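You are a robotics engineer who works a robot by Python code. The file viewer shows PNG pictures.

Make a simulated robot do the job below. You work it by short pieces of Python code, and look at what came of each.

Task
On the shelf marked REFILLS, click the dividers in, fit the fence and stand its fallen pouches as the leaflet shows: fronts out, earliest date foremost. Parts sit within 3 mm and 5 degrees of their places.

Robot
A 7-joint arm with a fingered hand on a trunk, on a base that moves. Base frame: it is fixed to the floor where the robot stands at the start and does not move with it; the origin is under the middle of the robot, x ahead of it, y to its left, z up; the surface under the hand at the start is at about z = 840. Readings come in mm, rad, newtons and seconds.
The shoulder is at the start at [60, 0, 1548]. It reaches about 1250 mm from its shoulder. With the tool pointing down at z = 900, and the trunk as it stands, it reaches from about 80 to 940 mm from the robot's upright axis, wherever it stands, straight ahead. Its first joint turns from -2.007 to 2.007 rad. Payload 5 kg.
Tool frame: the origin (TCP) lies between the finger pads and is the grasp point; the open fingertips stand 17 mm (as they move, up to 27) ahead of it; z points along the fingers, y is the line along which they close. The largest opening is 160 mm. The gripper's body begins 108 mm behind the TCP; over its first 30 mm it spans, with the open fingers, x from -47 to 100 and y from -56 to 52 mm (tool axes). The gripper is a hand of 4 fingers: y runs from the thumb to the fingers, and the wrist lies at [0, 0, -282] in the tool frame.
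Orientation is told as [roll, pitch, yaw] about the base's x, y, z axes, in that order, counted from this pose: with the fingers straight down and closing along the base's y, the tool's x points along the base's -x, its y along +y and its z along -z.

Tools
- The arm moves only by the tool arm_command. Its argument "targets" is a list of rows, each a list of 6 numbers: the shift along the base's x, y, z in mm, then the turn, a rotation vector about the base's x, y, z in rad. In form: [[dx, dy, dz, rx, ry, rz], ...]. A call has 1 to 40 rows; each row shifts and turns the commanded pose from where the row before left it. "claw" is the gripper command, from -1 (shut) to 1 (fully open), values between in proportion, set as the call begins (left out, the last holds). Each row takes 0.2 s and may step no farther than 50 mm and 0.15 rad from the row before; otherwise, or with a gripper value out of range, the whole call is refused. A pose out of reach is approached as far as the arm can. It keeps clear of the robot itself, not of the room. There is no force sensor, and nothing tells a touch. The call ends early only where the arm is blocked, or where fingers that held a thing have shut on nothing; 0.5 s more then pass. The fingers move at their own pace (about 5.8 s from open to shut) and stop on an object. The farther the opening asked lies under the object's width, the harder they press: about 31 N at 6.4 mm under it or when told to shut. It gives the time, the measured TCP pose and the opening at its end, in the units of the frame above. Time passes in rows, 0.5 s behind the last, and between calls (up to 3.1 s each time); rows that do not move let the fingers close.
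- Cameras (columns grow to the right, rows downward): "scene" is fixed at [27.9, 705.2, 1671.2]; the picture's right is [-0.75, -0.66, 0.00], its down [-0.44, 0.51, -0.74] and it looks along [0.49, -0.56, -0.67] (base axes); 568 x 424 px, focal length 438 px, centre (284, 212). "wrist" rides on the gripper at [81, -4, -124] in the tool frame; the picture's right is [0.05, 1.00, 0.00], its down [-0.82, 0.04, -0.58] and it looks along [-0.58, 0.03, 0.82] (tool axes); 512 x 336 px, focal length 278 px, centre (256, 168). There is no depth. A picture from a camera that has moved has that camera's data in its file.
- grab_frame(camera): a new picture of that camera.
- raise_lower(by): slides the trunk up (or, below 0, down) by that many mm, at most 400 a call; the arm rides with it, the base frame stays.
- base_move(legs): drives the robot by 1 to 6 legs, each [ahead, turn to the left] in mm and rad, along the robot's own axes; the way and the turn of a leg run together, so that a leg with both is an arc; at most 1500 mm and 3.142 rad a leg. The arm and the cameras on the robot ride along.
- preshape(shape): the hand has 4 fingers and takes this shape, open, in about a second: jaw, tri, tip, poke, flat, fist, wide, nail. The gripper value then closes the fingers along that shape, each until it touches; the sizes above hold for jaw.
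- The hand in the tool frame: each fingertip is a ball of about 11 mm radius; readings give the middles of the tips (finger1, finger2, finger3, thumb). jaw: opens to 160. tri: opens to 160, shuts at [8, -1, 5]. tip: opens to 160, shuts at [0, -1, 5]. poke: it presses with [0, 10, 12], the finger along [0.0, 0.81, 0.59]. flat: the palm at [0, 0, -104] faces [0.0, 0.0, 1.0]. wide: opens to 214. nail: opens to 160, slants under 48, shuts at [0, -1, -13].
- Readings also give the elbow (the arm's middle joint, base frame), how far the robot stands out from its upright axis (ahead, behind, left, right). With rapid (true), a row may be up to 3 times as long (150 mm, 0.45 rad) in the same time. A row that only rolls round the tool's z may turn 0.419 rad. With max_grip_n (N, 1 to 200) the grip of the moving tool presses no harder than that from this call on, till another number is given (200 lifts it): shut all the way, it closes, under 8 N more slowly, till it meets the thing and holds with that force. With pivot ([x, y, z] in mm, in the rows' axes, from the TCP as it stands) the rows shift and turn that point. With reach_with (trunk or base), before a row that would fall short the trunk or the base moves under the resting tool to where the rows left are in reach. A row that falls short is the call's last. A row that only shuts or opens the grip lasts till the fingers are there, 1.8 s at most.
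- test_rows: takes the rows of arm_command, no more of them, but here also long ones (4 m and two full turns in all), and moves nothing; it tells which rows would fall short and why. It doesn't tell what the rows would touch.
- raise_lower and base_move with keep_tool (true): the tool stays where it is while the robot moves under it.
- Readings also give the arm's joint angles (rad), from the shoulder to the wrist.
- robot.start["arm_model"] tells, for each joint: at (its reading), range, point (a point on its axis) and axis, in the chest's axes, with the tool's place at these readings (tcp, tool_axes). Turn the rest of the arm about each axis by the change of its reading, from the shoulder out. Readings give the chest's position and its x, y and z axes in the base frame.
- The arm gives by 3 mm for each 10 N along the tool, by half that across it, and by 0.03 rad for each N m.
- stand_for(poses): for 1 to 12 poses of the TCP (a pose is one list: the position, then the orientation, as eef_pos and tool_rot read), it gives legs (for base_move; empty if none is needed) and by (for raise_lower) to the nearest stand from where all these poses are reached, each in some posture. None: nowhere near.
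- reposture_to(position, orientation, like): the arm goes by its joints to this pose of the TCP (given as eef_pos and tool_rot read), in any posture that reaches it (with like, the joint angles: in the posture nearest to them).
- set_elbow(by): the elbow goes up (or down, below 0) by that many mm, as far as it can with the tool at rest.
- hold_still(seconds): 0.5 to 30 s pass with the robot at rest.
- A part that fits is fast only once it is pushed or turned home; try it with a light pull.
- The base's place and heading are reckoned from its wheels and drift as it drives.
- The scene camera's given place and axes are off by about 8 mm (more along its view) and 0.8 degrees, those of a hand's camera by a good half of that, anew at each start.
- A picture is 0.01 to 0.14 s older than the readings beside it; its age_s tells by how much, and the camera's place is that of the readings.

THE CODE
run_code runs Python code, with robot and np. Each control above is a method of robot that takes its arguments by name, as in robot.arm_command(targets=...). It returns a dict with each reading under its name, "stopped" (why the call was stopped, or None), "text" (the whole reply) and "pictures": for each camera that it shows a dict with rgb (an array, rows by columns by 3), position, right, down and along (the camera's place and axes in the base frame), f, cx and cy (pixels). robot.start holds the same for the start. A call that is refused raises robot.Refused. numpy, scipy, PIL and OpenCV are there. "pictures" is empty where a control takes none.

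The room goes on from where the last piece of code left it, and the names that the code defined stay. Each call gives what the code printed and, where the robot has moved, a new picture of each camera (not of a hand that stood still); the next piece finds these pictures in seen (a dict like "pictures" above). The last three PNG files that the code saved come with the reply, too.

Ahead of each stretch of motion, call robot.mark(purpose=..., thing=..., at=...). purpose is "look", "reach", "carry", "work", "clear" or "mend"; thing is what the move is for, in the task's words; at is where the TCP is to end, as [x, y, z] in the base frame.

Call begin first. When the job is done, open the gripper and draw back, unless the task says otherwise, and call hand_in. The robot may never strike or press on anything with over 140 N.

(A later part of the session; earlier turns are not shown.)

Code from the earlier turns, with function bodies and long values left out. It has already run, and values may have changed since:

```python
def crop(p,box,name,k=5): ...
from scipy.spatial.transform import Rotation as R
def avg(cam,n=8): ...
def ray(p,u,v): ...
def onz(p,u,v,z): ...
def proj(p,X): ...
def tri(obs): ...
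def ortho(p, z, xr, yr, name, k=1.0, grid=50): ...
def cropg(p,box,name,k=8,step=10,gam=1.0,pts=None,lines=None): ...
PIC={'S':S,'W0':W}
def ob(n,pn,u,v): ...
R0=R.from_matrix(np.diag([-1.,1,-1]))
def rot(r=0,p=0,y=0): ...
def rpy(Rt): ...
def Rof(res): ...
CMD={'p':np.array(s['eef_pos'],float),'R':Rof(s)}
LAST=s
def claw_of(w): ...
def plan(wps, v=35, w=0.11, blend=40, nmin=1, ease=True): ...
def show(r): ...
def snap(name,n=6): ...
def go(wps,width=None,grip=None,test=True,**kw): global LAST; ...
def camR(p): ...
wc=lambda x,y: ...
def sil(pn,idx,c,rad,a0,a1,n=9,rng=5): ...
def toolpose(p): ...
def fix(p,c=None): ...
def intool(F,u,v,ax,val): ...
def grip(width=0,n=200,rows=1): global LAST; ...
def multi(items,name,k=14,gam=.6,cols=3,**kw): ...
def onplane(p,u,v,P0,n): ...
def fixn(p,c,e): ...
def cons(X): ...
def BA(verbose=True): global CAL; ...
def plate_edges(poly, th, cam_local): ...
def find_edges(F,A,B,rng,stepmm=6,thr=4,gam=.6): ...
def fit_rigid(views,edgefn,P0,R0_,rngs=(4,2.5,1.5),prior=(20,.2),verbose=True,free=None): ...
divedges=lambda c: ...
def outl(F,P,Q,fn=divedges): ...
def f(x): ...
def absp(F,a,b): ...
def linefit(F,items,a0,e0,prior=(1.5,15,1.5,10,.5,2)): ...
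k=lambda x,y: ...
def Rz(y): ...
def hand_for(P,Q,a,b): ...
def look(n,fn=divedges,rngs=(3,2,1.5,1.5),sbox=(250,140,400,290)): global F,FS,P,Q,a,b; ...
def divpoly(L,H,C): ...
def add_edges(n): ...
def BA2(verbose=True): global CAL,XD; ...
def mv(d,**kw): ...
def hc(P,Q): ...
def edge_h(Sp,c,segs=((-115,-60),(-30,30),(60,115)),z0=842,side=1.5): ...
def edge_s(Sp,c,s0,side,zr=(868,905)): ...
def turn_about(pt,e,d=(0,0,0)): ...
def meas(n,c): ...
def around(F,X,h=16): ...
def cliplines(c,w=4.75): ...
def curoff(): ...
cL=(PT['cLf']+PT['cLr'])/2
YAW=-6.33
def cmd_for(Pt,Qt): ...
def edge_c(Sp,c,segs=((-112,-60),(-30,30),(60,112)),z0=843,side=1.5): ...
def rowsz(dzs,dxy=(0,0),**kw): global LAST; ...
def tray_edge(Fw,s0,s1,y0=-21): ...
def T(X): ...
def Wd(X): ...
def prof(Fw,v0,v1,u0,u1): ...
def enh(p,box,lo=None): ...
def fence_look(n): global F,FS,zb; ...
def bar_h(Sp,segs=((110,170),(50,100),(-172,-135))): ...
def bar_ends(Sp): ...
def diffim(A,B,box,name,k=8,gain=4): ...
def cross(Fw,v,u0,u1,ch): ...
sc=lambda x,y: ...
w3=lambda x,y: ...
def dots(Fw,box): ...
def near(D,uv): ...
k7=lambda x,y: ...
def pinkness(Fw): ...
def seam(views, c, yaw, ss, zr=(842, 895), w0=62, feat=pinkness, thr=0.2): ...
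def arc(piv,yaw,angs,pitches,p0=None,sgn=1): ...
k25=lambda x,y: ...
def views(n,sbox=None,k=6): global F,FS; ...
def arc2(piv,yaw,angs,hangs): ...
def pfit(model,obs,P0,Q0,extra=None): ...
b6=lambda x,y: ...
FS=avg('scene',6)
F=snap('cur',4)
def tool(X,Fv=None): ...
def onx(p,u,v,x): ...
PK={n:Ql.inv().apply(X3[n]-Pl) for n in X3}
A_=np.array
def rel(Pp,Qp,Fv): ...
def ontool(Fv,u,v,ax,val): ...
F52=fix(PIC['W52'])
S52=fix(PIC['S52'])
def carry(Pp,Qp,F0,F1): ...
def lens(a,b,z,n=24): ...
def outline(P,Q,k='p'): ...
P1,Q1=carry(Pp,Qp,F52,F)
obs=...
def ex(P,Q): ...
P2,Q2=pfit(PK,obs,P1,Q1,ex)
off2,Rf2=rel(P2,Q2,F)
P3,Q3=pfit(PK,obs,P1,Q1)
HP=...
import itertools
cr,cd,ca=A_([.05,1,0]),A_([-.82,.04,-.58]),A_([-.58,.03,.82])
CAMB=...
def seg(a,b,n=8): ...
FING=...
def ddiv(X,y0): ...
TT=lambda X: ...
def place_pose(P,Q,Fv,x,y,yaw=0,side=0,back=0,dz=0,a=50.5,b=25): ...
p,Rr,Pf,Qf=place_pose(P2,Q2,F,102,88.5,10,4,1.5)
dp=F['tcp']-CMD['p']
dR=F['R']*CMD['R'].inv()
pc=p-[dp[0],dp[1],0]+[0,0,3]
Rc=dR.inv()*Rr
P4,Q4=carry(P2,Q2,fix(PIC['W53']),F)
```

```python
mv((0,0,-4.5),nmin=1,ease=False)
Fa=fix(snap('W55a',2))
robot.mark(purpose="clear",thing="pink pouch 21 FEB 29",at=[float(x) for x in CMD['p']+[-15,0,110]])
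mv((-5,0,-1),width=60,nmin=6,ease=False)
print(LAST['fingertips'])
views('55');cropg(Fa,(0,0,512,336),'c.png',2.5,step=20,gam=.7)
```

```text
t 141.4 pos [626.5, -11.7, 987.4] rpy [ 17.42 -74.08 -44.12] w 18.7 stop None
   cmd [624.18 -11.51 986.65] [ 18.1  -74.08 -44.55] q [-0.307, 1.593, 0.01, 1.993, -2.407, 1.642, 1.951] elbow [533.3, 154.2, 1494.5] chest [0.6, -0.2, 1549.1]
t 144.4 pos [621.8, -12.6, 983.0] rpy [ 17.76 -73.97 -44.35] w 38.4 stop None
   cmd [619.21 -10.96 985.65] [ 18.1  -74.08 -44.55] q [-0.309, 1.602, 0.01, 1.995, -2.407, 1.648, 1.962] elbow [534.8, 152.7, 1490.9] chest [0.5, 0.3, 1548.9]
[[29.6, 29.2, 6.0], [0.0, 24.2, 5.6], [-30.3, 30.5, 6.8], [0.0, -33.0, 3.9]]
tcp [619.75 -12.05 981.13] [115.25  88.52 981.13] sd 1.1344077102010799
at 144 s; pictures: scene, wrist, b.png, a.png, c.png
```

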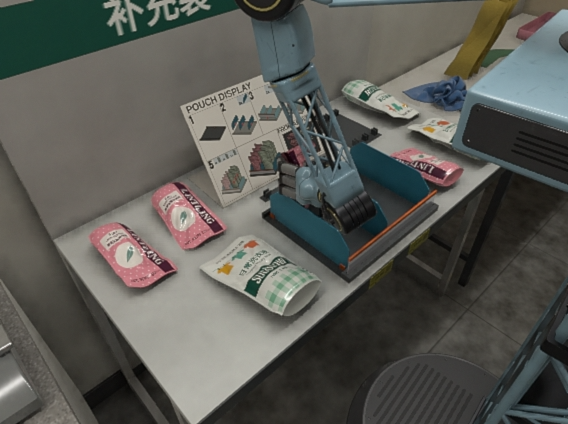

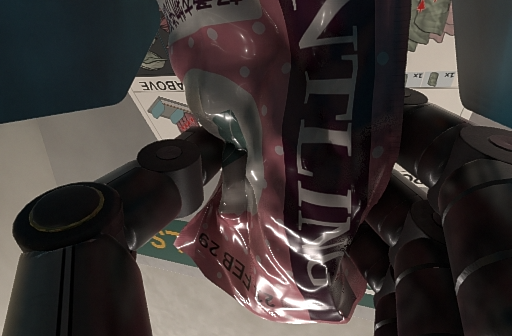

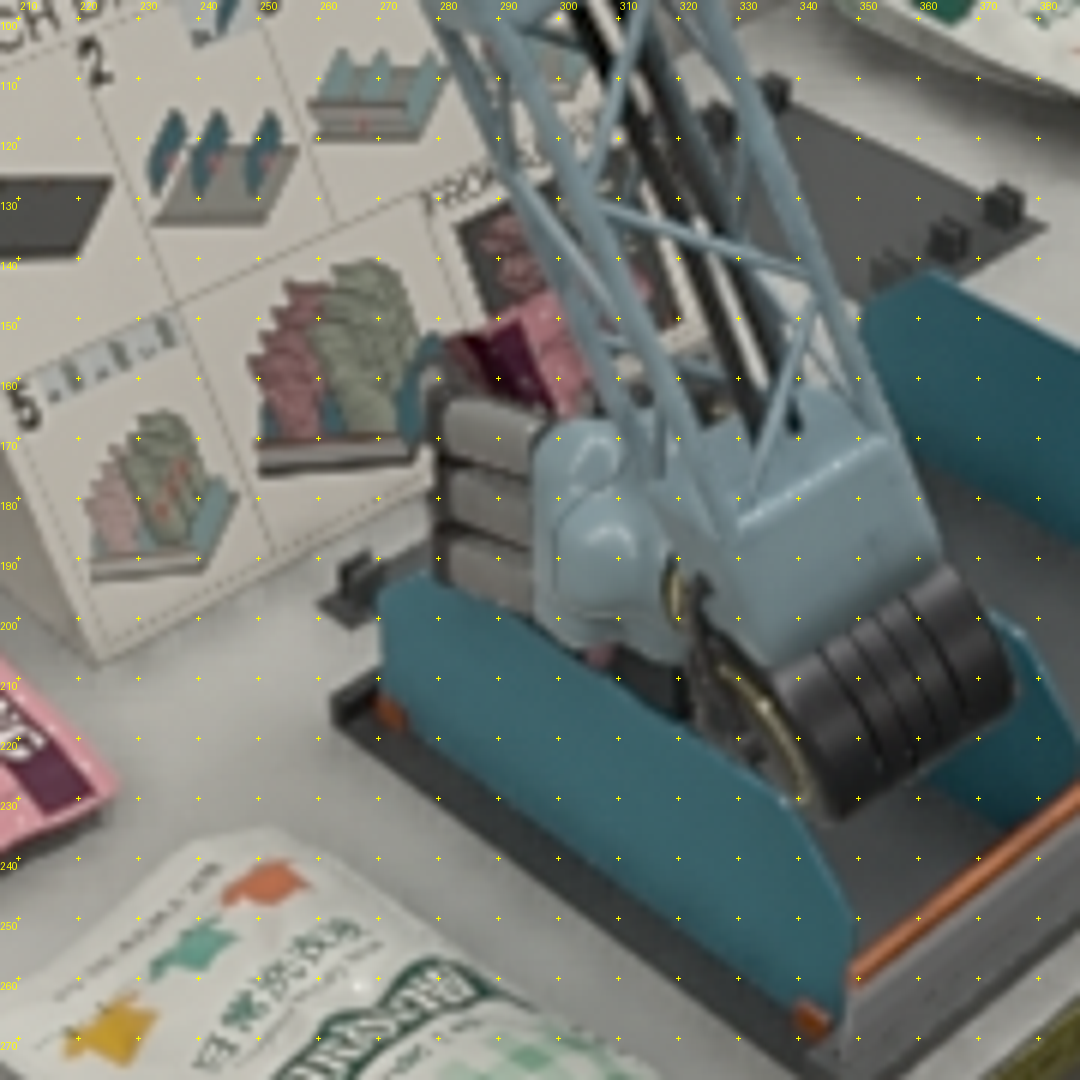

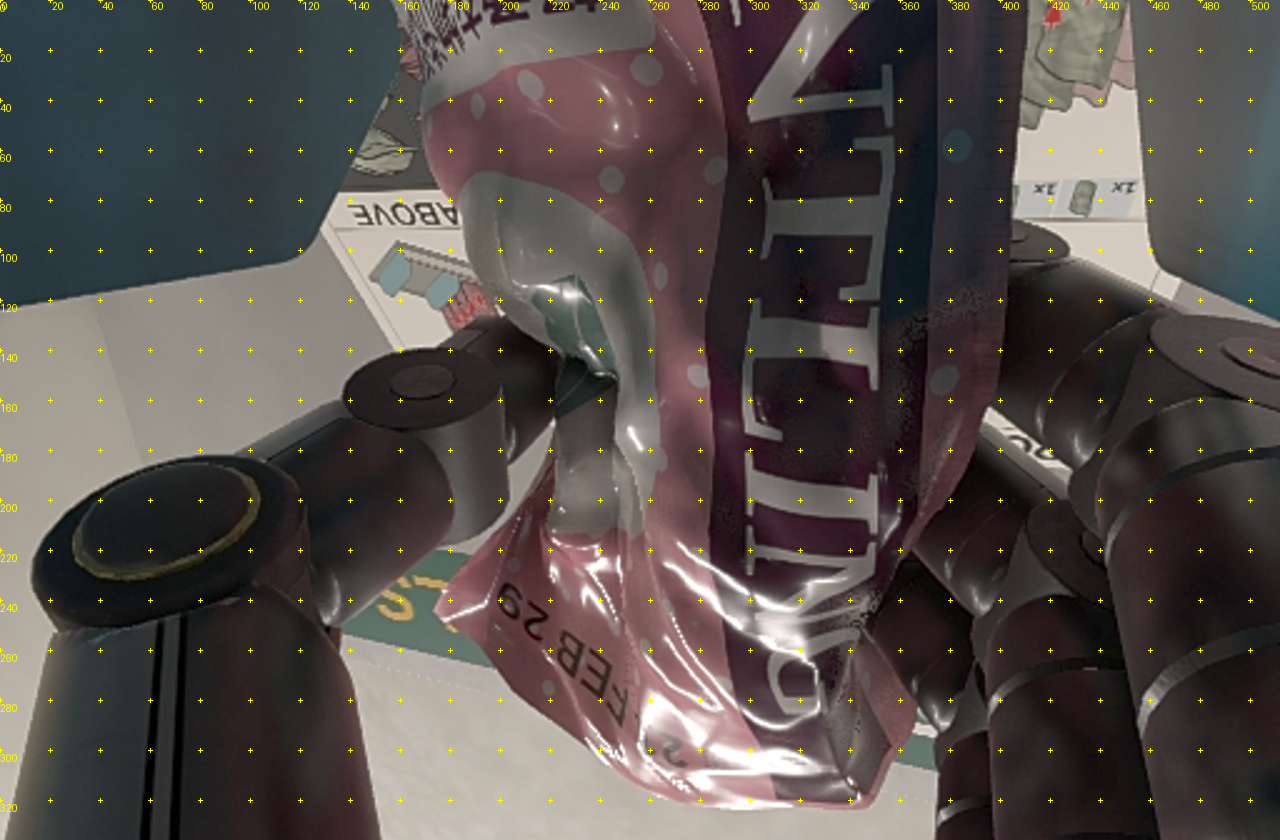

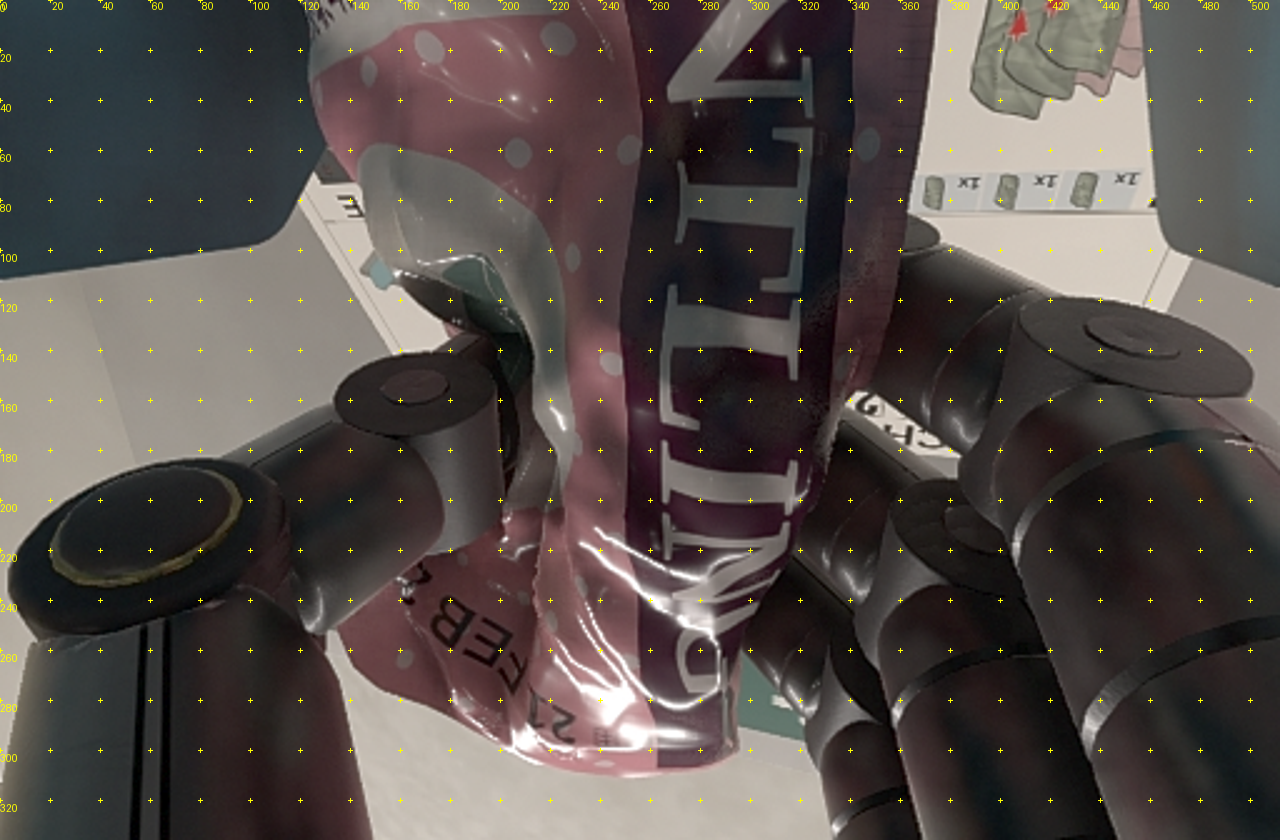

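```python
views('56');print(F['tips'],F['w'])
print('cam',ddiv(TT(F['tcp']+F['R'].apply(CAMB)),164.3),'fing',ddiv(TT(F['tcp']+F['R'].apply(FING)),164.3))
print(edge_c(PIC['S56'],cL))
```

```text
tcp [619.75 -12.05 981.13] [115.25  88.52 981.13] sd 1.4641397156690228
[[ 29.6  29.2   6. ]
 [  0.   24.2   5.6]
 [-30.3  30.5   6.8]
 [  0.  -33.    3.9]] 38.4
cam 7.094295609408846 fing 2.742491747170749
[842.3, 842.5, 842.7]
at 144 s; pictures: b.png, a.png
```

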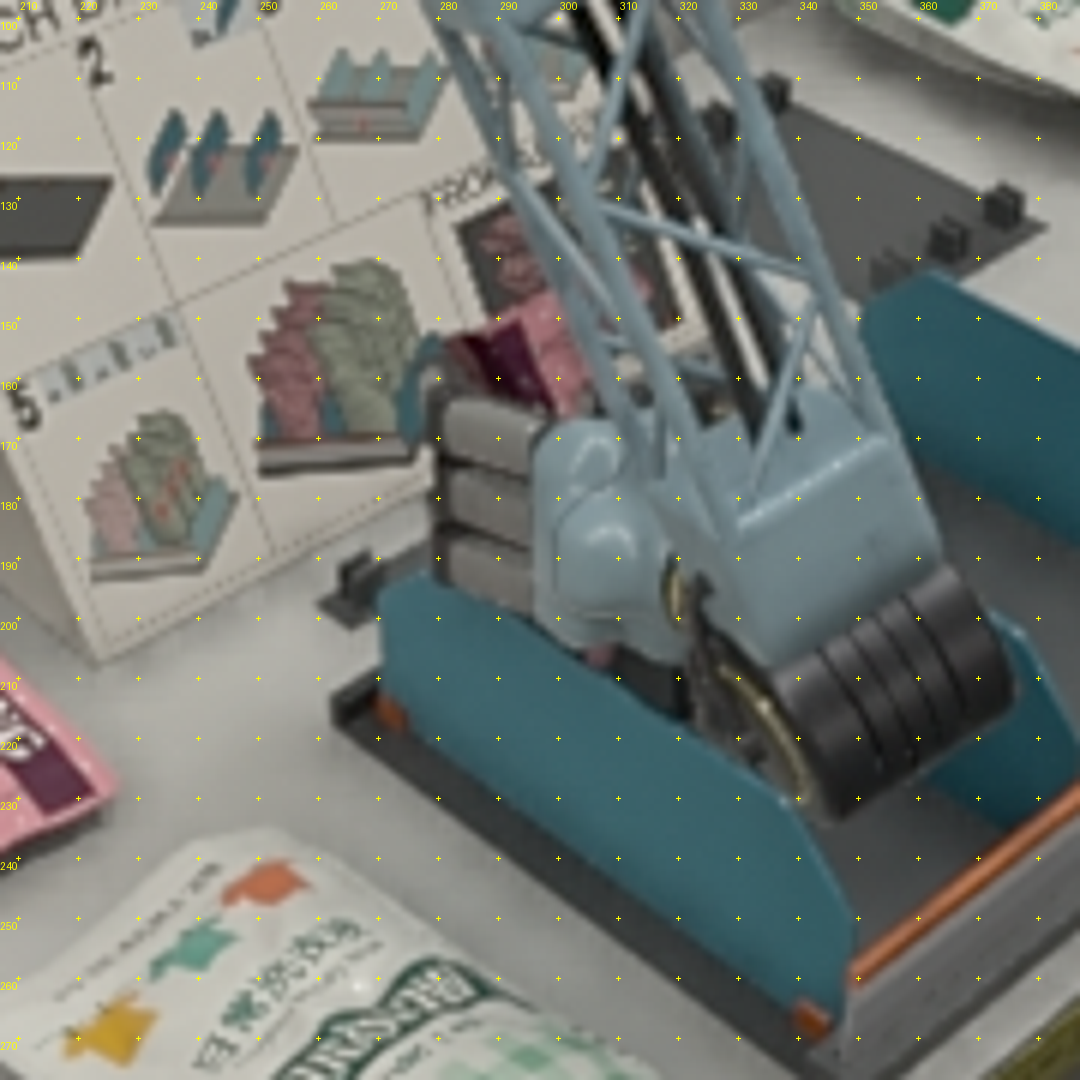

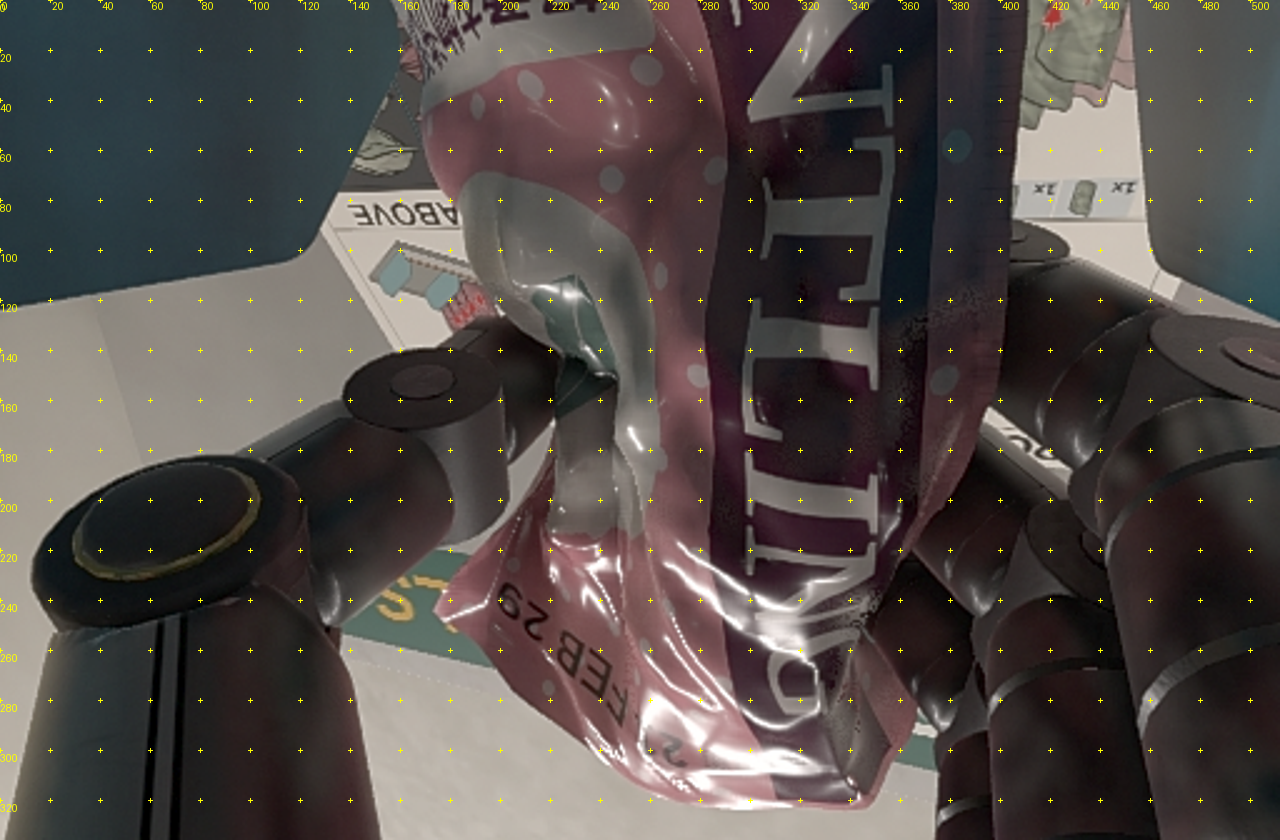

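```python
mv((-7,0,6),width=110,nmin=9,ease=False)
print(LAST['fingertips'])
views('57')
```

```text
t 146.6 pos [612.4, -10.3, 990.7] rpy [ 18.11 -73.8  -44.63] w 110.1 stop None
   cmd [612.25 -10.19 991.65] [ 18.1  -74.08 -44.55] q [-0.312, 1.592, 0.016, 2.025, -2.402, 1.663, 1.974] elbow [533.4, 154.0, 1496.4] chest [0.4, 0.3, 1548.8]
[[30.6, 66.1, 7.1], [0.5, 65.1, 7.0], [-30.0, 65.8, 6.4], [-0.3, -68.1, 3.9]]
tcp [612.16 -10.74 989.66] [107.57  88.98 989.66] sd 2.937890447897844
at 147 s; pictures: scene, wrist, b.png, a.png
```

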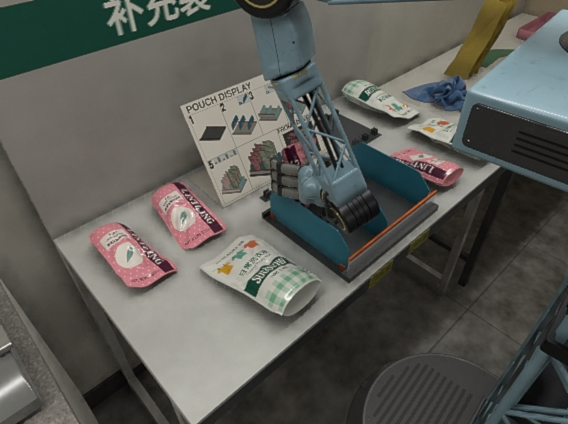

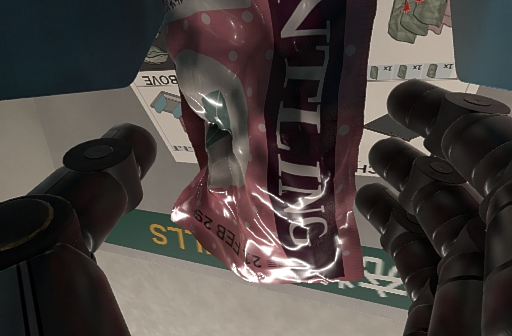

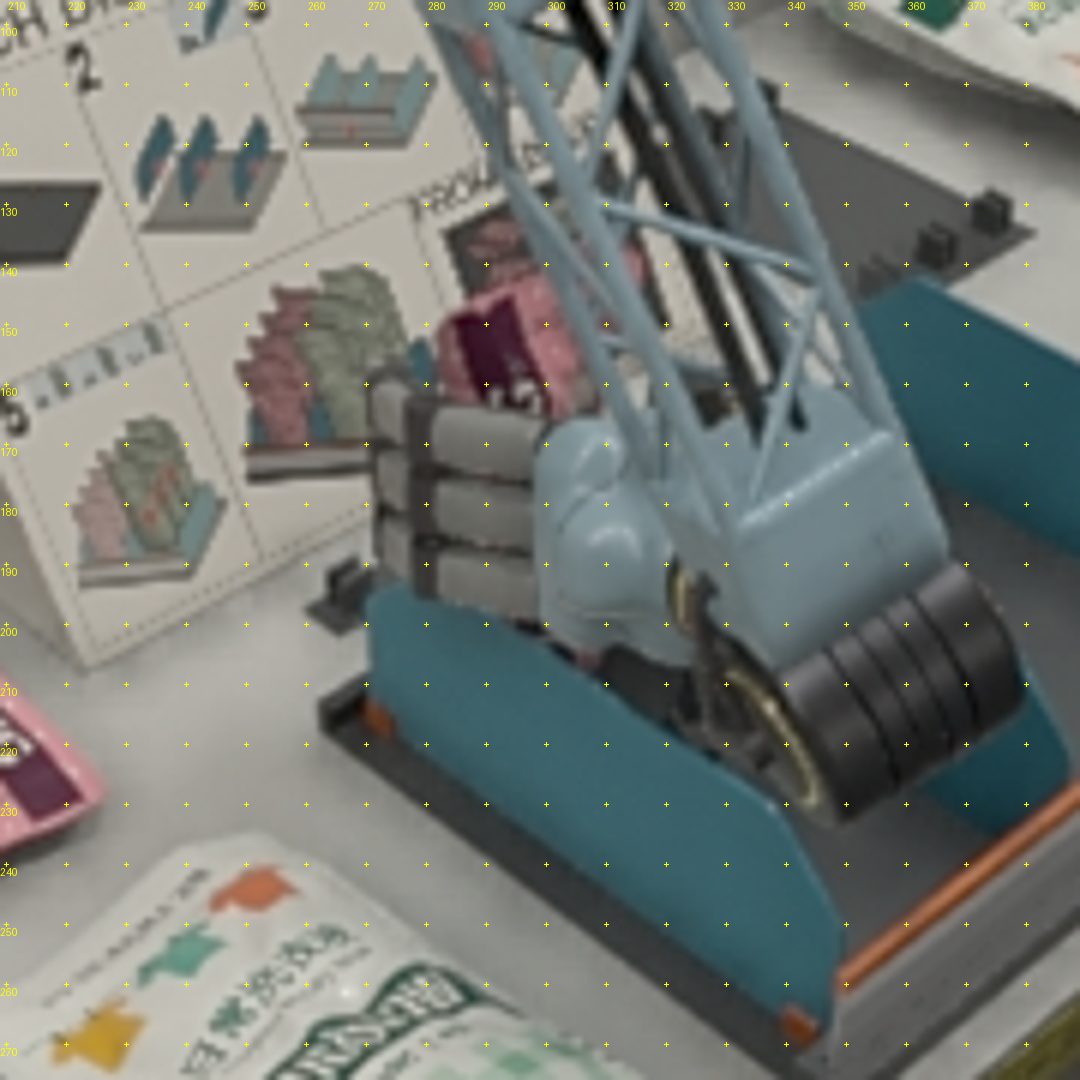

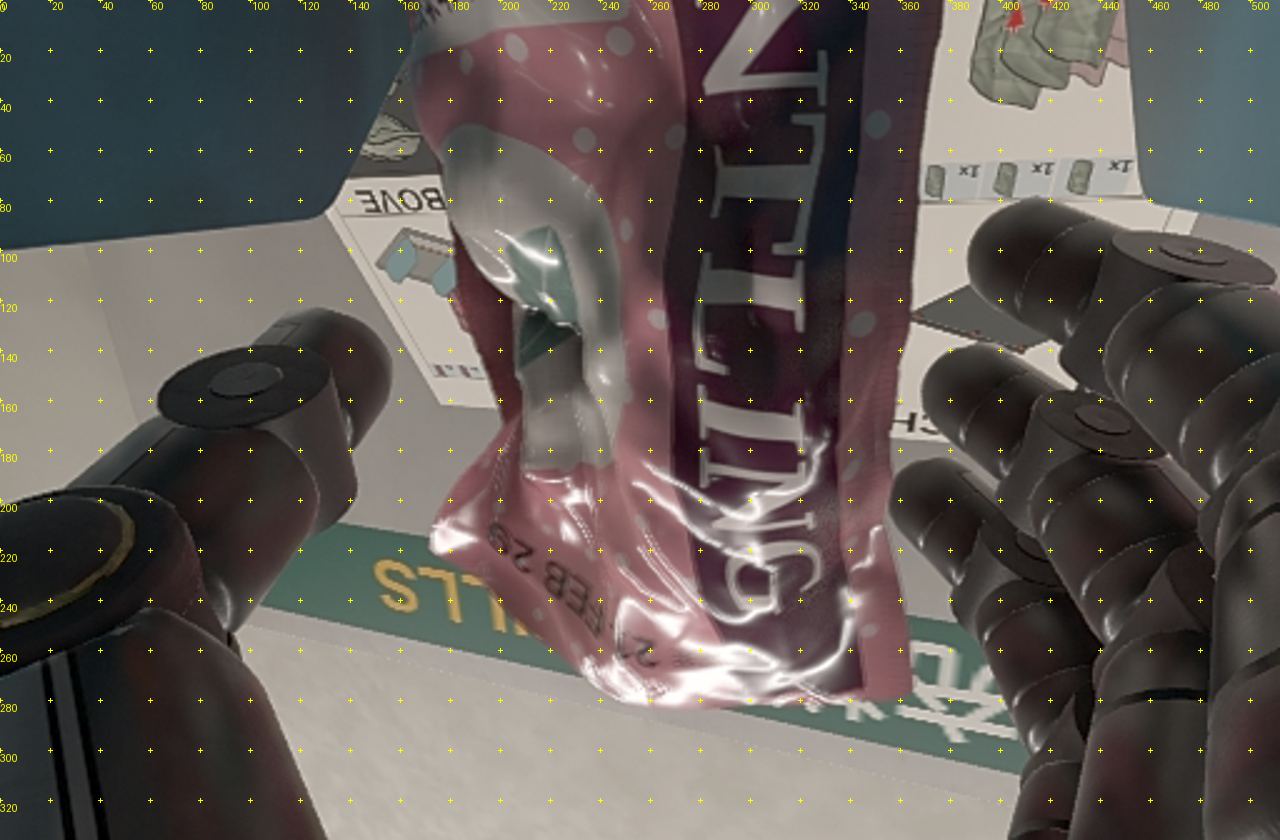

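```python
X,e=tri([(F,364,279),(FS,282,151)]);print('TL',T(X),tool(X),e)
X,e=tri([(F,172,217),(FS,317,139)]);print('CL',T(X),tool(X),e)
print(TT(F['tcp']+F['R'].apply(F['tips'])))
print('tool axes in tray',(Rz(-YAW)*F['R']).as_matrix().T)
cropg(FS,(80,170,240,300),'b.png',8,gam=.75,step=5)
F47=fix(PIC['W47']);cropg(F47,(70,190,330,336),'a.png',5,gam=.7,step=10)
```

```text
TL [ 116.48  140.54 1057.66] [-58.37  57.02 -26.52] [array([ 0.3, -0.2]), array([ 0.1, -0.1])]
CL [ 115.04   18.21 1037.94] [-60.22 -58.98  17.  ] [array([-1.7,  0.6]), array([-0.4,  0. ])]
[[ 130.97  153.44  964.11]
 [ 137.05  147.35  992.97]
 [ 143.37  142.93 1022.49]
 [  86.89   24.31  983.03]]
tool axes in tray [[-0.22  0.17 -0.96]
 [ 0.36  0.93  0.09]
 [ 0.91 -0.32 -0.26]]
at 147 s; pictures: b.png, a.png
```

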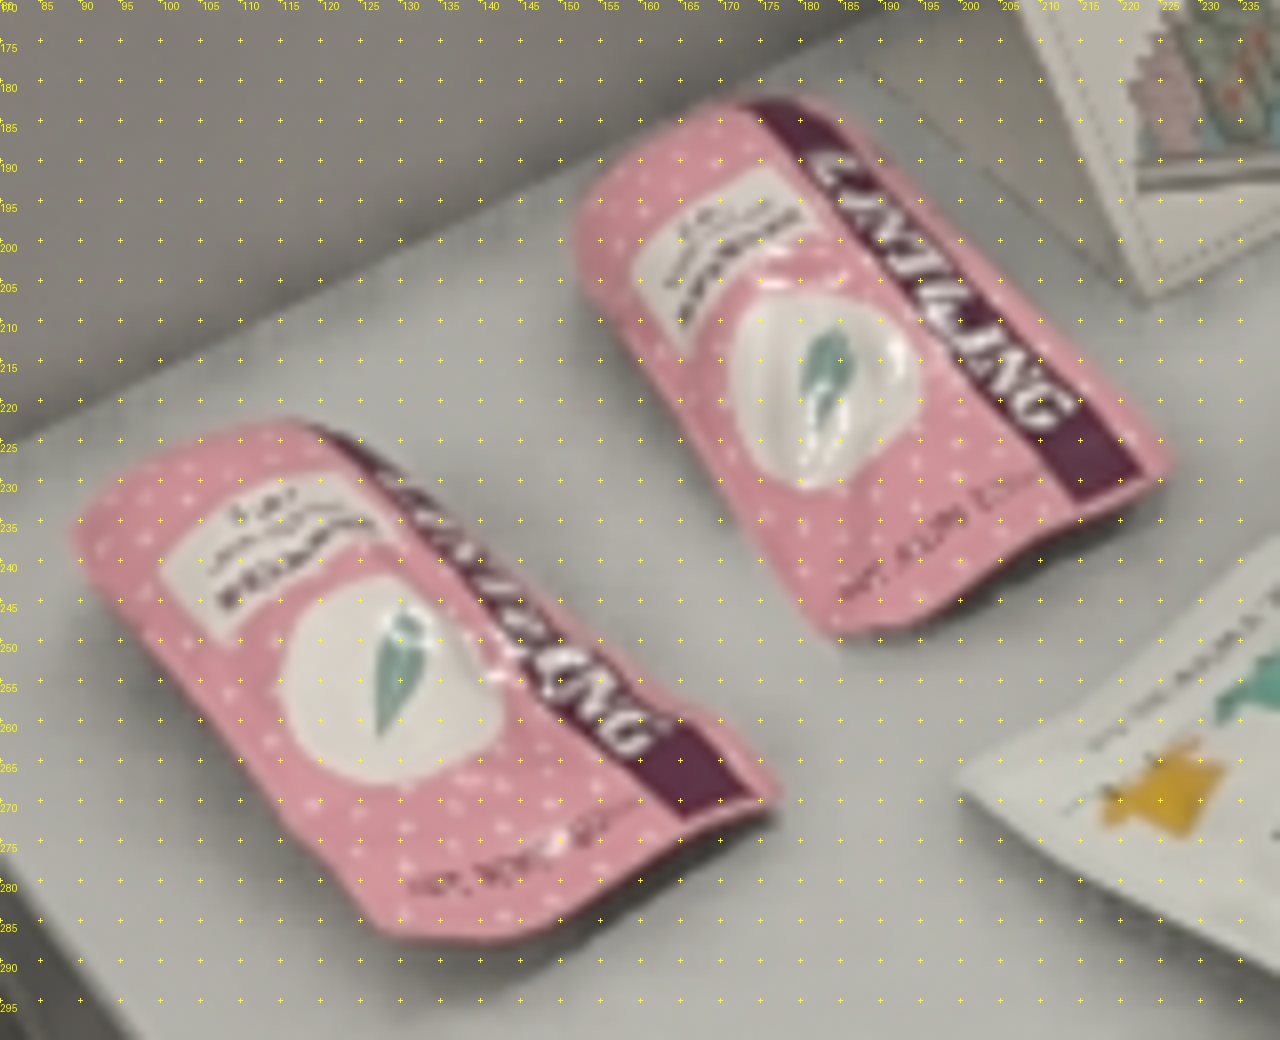

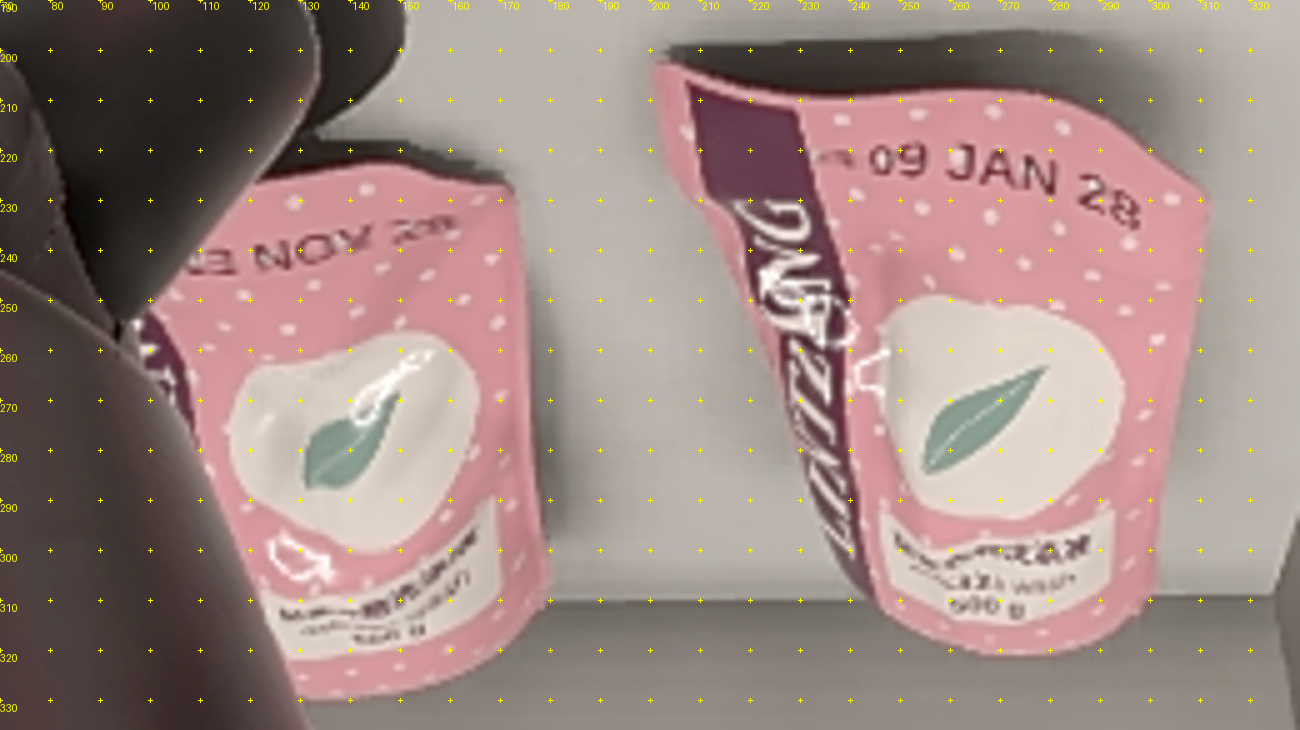

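```python
PK['CL']=A_([0,-63,203.])
obs=[(FS,n,A_(uv),s) for n,uv,s in [('TL',(227.5,227.5),2),('PL',(223,228.3),2),('PR',(214.3,232.2),2),('CL',(184,249),3),('LEAF',(182.3,223.5),4),('leafb',(184.7,210),4),('LabTR',(165.3,214),3),('LabBL',(176,189.5),3),('LabTL',(182.5,197.5),3)]]
obs+=[(F47,n,A_(uv),s) for n,uv,s in [('CL',(172.5,227.5),3),('LEAF',(150.5,267),4),('leafb',(131.5,287.5),4),('LabTR',(169,289.5),3)]]
Pi,Qi=pfit(PK,obs,A_([920,220,866.]),R.from_euler('ZYZ',[174,95,0],degrees=True),lambda P,Q:[(P[2]-867)/2])
g=Pi+Qi.apply([0,0,150]);print(g,T(g));u_=Qi.apply([0,0,1]);gy=np.degrees(np.arctan2(-u_[1],-u_[0]));print(gy)
g[2]=863
p0=CMD['p'].copy();Rg=rot(0,-6,gy)
way=[(p0+[0,2,50],None),(p0+[-45,50,105],None),((610,200,1090),rot(3,-35,-15)),(g+[-35,0,115],Rg)]
go(way+[(g,Rg)],test='only',v=45,w=.14)
def trows(wps):
    p,q=CMD['p'],CMD['R'];rows=[]
    for a,b in wps:
        b=q if b is None else b;a=A_(a,float);rows.append([float(x) for x in np.r_[a-p,(b*q.inv()).as_rotvec()]]);p,q=a,b
    t=robot.test_rows(targets=rows);print(t['text']);return t
for dy in (-35,0,35):
    t=trows(way+[(g,Rg),(g+[0,20,130],rot(0,20,gy)),((660,330,1090),rot(0,35,50)),((600,220,1120),rot(0,55,120)),(Wd([45,92,1120]),rot(0,76,174+dy)),(Wd([45,92,992]),None)])
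print(t.keys())
```

```text
pouch [933.99 192.16 866.22] T [405.07 326.12 866.22] up [-0.97  0.22 -0.11] left [-0.24 -0.92  0.3 ] ZYZ [167.11  96.12  17.33] res [-2.  -3.   0.5 -0.3  1.4  3.3 -0.2  0.2 -1.1  0.2 -0.6  0.  -0.  -2.   0.7  1.5  0.5  1.6 -0.7 -1.2  0.5  0.6  0.8 -0.1 -1.1  1.9 -0.4]
[788.6  225.42 850.24] [256.9  343.16 850.24]
-12.88696219654831
17 every row is in reach
fingertips at the last pose, as now bent (base frame): [[775.0, 296.0, 851.0], [804.0, 288.0, 854.0], [833.0, 282.0, 858.0], [774.0, 158.0, 857.0]]
every row is in reach
fingertips at the last pose, as now bent (base frame): [[518.0, -60.0, 1017.0], [513.0, -55.0, 988.0], [506.0, -50.0, 959.0], [598.0, 47.0, 989.0]]
every row is in reach
fingertips at the last pose, as now bent (base frame): [[558.0, -69.0, 1017.0], [550.0, -67.0, 988.0], [542.0, -67.0, 959.0], [561.0, 66.0, 989.0]]
would fall short: row 9, 10 (row 9: the arm would meet the robot's body; short by 28.0 mm and 0.192 rad; another posture of the arm reaches the last pose; with reach_with the robot looks for a place from which the rows are in reach)
fingertips at the last pose, as now bent (base frame): [[595.0, -52.0, 1017.0], [588.0, -55.0, 988.0], [581.0, -60.0, 959.0], [521.0, 60.0, 989.0]]
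dict_keys(['stopped', 'text', 'would fall short', 'fingertips at the last pose, as now bent (base frame)', 'pictures'])
at 147 s; pictures: scene, wrist
```

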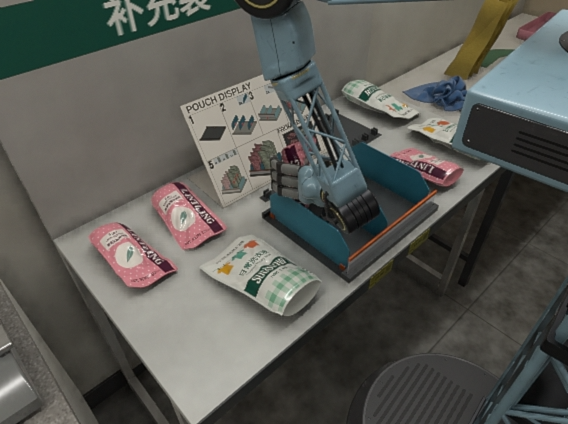

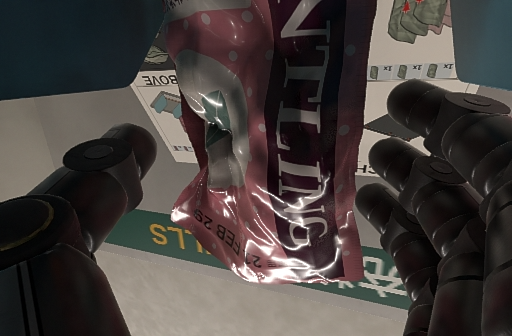

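```python
go(way[:2],width=145,v=14,blend=20)
robot.mark(purpose="reach",thing="pink pouch 03 NOV 28",at=[float(x) for x in g])
go([((560,130,1125),rot(8,-55,-28)),((660,225,1070),rot(0,-22,-14)),(g+[-25,6,90],Rg)],width=140,v=40,w=.13)
views('58',sbox=(130,110,350,290),k=5)
```

```text
t 149.9 pos [566.8, 40.8, 1094.5] rpy [ 18.05 -73.8  -44.69] w 145.9 stop None
   cmd [ 567.25   39.81 1096.65] [ 18.1  -74.08 -44.55] q [-0.433, 1.407, 0.08, 2.264, -2.25, 1.698, 2.023] elbow [508.3, 214.6, 1584.0] chest [-0.8, 1.1, 1548.6]
t 153.4 pos [762.1, 231.8, 950.3] rpy [ -0.11  -5.73 -13.24] w 140.0 stop None
   cmd [763.6  231.42 953.  ] [  0.    -6.   -12.89] q [-0.087, 1.353, 0.368, 1.426, -0.99, 0.483, -0.271] elbow [552.5, 62.2, 1616.3] chest [-0.8, 0.7, 1548.9]
tcp [761.9  232.68 950.01] [229.56 347.43 950.01] sd 1.3896004564835744
at 153 s; pictures: scene, wrist, b.png, a.png
```

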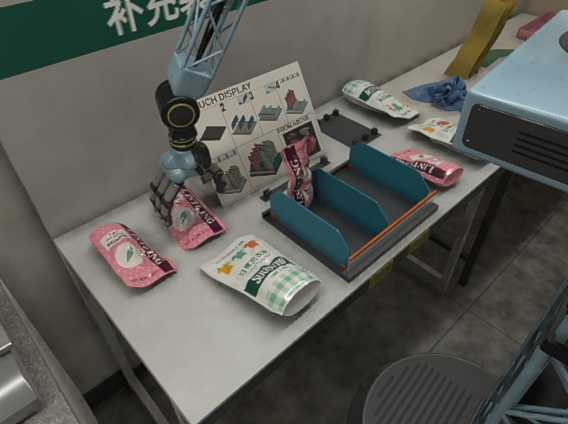

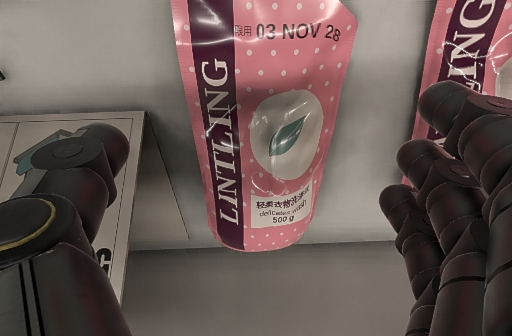

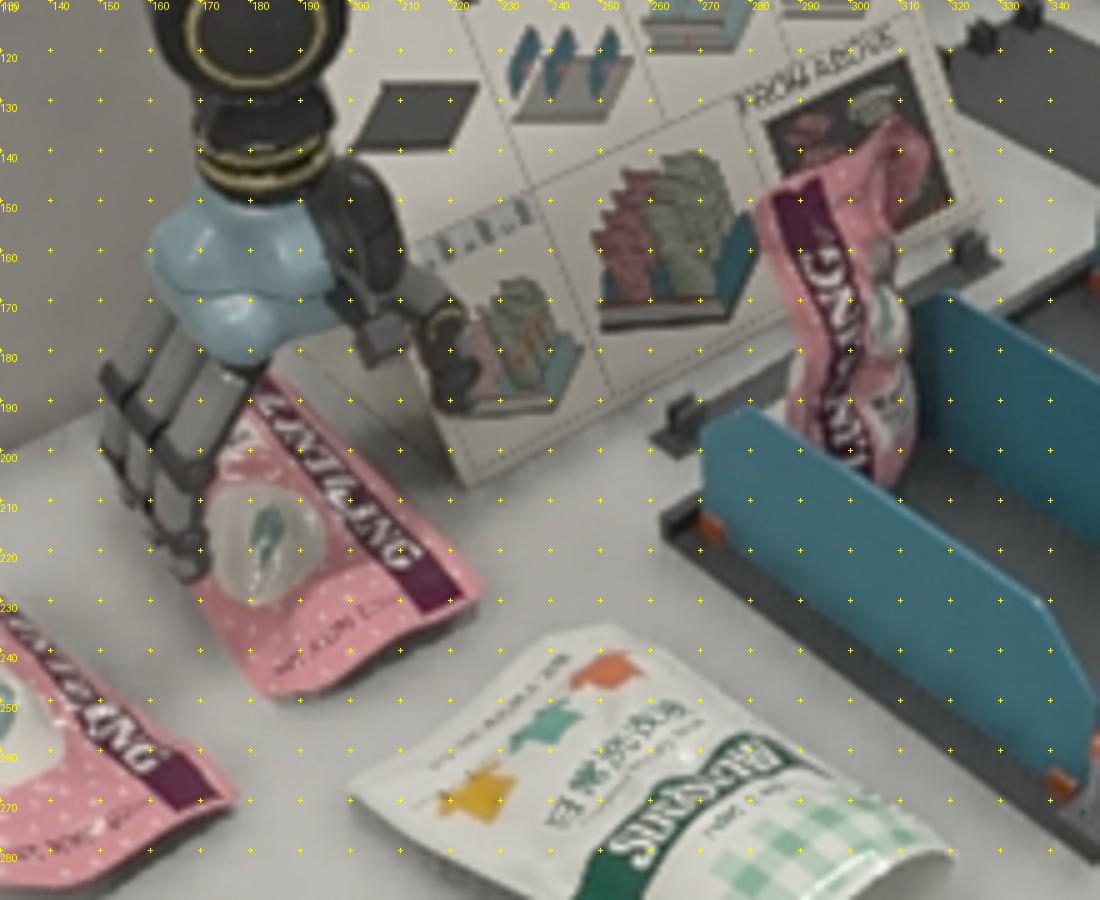

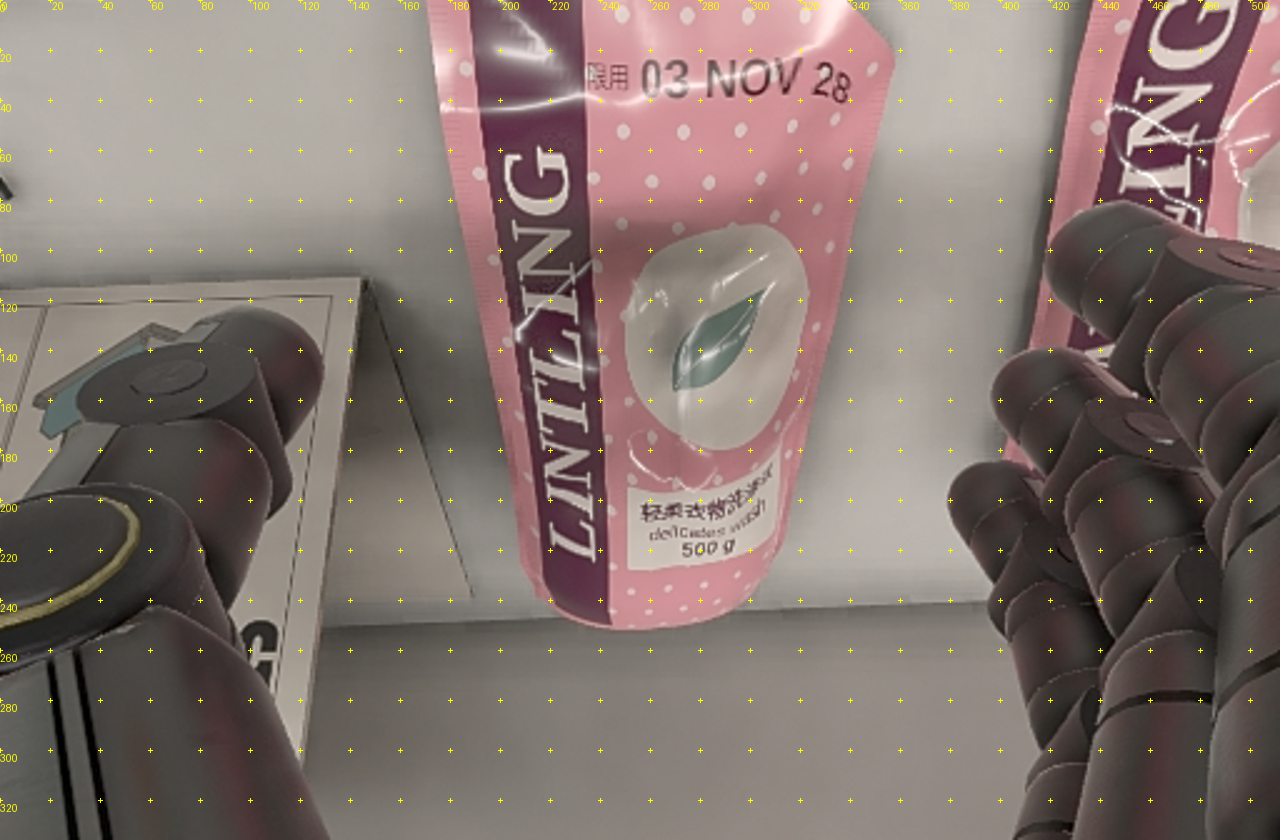

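```python
S56=fix(PIC['S56'])
def seam2(Fa,pa,Fb,pb):
    pb=A_(pb,float);dense=np.vstack([np.linspace(pb[i],pb[i+1],60) for i in range(len(pb)-1)]);out=[]
    for uv in pa:
        best=min((tri([(Fa,*uv),(Fb,*q)]) for q in dense),key=lambda t:np.abs(t[1][0]).sum()+np.abs(t[1][1]).sum());out.append(best[0]);print(uv,best[0],best[1][0])
    return A_(out)
sl=seam2(F,[(172,0),(178,50),(188,100),(197,150),(205,200)],S56,[(227.5,227.5),(221,219),(212,210),(198,196),(185,184)])
sr=seam2(F,[(358,22),(343,85),(334,120),(328,145),(318,200)],S56,[(185,250),(180,245),(174,235),(165,222),(153,205)])
print('leaflet corner',onz(F,146,112,840),'RO seam',onz(F,436,0,848),onz(F,414,130,848),onz(F,400,185,850))
for n,a,b in [('LEAF',(307,114),(182.3,223.5)),('leafb',(270,156),(184.7,210)),('LabTR',(312,177),(165.3,214)),('LabTL',(250.5,195),(182.5,197.5)),('LabBL',(252,228),(176,189.5))]:
    print(n,*tri([(F,*a),(S56,*b)]))
```

```text
(172, 0) [698.05 188.15 867.03] [-0. -0.]
(178, 50) [723.61 184.39 876.36] [0. 0.]
(188, 100) [754.89 181.17 882.31] [-0. -0.]
(197, 150) [794.55 175.22 886.1 ] [-0.1 -0.1]
(205, 200) [850.79 164.25 885.17] [-0.  -0.2]
(358, 22) [736.23 304.16 845.23] [-0.1 -0.1]
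(343, 85) [779.97 294.31 847.97] [0. 0.]
(334, 120) [808.85 286.6  851.11] [-0.1 -0.2]
(328, 145) [832.62 280.79 853.98] [0.  0.1]
(318, 200) [891.87 267.9  865.05] [-0. -0.]
leaflet corner [778.43 126.   840.  ] RO seam [731.15 352.97 848.  ] [834.15 357.49 848.  ] [900.95 354.62 850.  ]
LEAF [785.48 262.14 874.94] [array([0.4, 0.7]), array([0.2, 0.1])]
leafb [811.72 229.95 885.43] [array([0.3, 0.7]), array([0.2, 0.1])]
LabTR [858.3  263.39 866.64] [array([0.2, 0.7]), array([0.2, 0.2])]
LabTL [842.67 208.5  897.09] [array([0.4, 2.4]), array([0.5, 0.6])]
LabBL [877.03 202.72 903.99] [array([-0.3,  1.6]), array([0.2, 0.5])]
at 153 s; pictures: none, as the robot has not moved
```

```python
g=A_([792,235,869.5]);Rg=rot(0,-18,-11.6)
robot.mark(purpose="reach",thing="pink pouch 03 NOV 28",at=[float(x) for x in g])
go([(g+[-8,1,35],Rg),(g,Rg)],v=18,w=.07)
F59a=fix(snap('W59a',1));print(F59a['tcp'])
mv((0,0,0.1),width=0,grip=25,nmin=11,ease=False)
F59b=fix(snap('W59b',1))
mv((0,0,14),nmin=10,ease=False);print(LAST['fingertips'])
views('59');cropg(F59b,(0,0,512,336),'c.png',2,step=20,gam=.7)
```

```text
t 155.2 pos [794.7, 233.9, 866.2] rpy [  0.29 -17.82 -11.63] w 140.0 stop None
   cmd [792.  235.  869.5] [ -0.  -18.  -11.6] q [-0.365, 1.471, 0.003, 1.328, -1.145, 0.182, 0.113] elbow [526.5, 176.6, 1555.5] chest [0.4, 0.5, 1548.7]
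[793.66 234.98 866.61]
t 162.7 pos [793.8, 234.5, 868.0] rpy [  0.46 -17.88 -11.57] w 30.3 stop None
   cmd [792.  235.  869.6] [ -0.  -18.  -11.6] q [-0.368, 1.47, -0.002, 1.332, -1.147, 0.173, 0.119] elbow [525.0, 177.7, 1554.6] chest [0.3, 1.0, 1548.7]
t 165.7 pos [790.5, 233.6, 880.8] rpy [  0.29 -17.53 -11.8 ] w 13.5 stop None
   cmd [792.  235.  883.6] [ -0.  -18.  -11.6] q [-0.37, 1.442, 0.0, 1.361, -1.143, 0.175, 0.117] elbow [526.2, 177.9, 1568.0] chest [0.9, 1.0, 1548.7]
[[29.9, 12.1, 3.8], [0.0, 9.7, 6.8], [-30.2, 15.3, 6.7], [-0.5, -17.9, 0.6]]
tcp [791.39 234.54 880.48] [258.66 352.53 880.48] sd 5.15584765238957
at 166 s; pictures: scene, wrist, b.png, a.png, c.png
```

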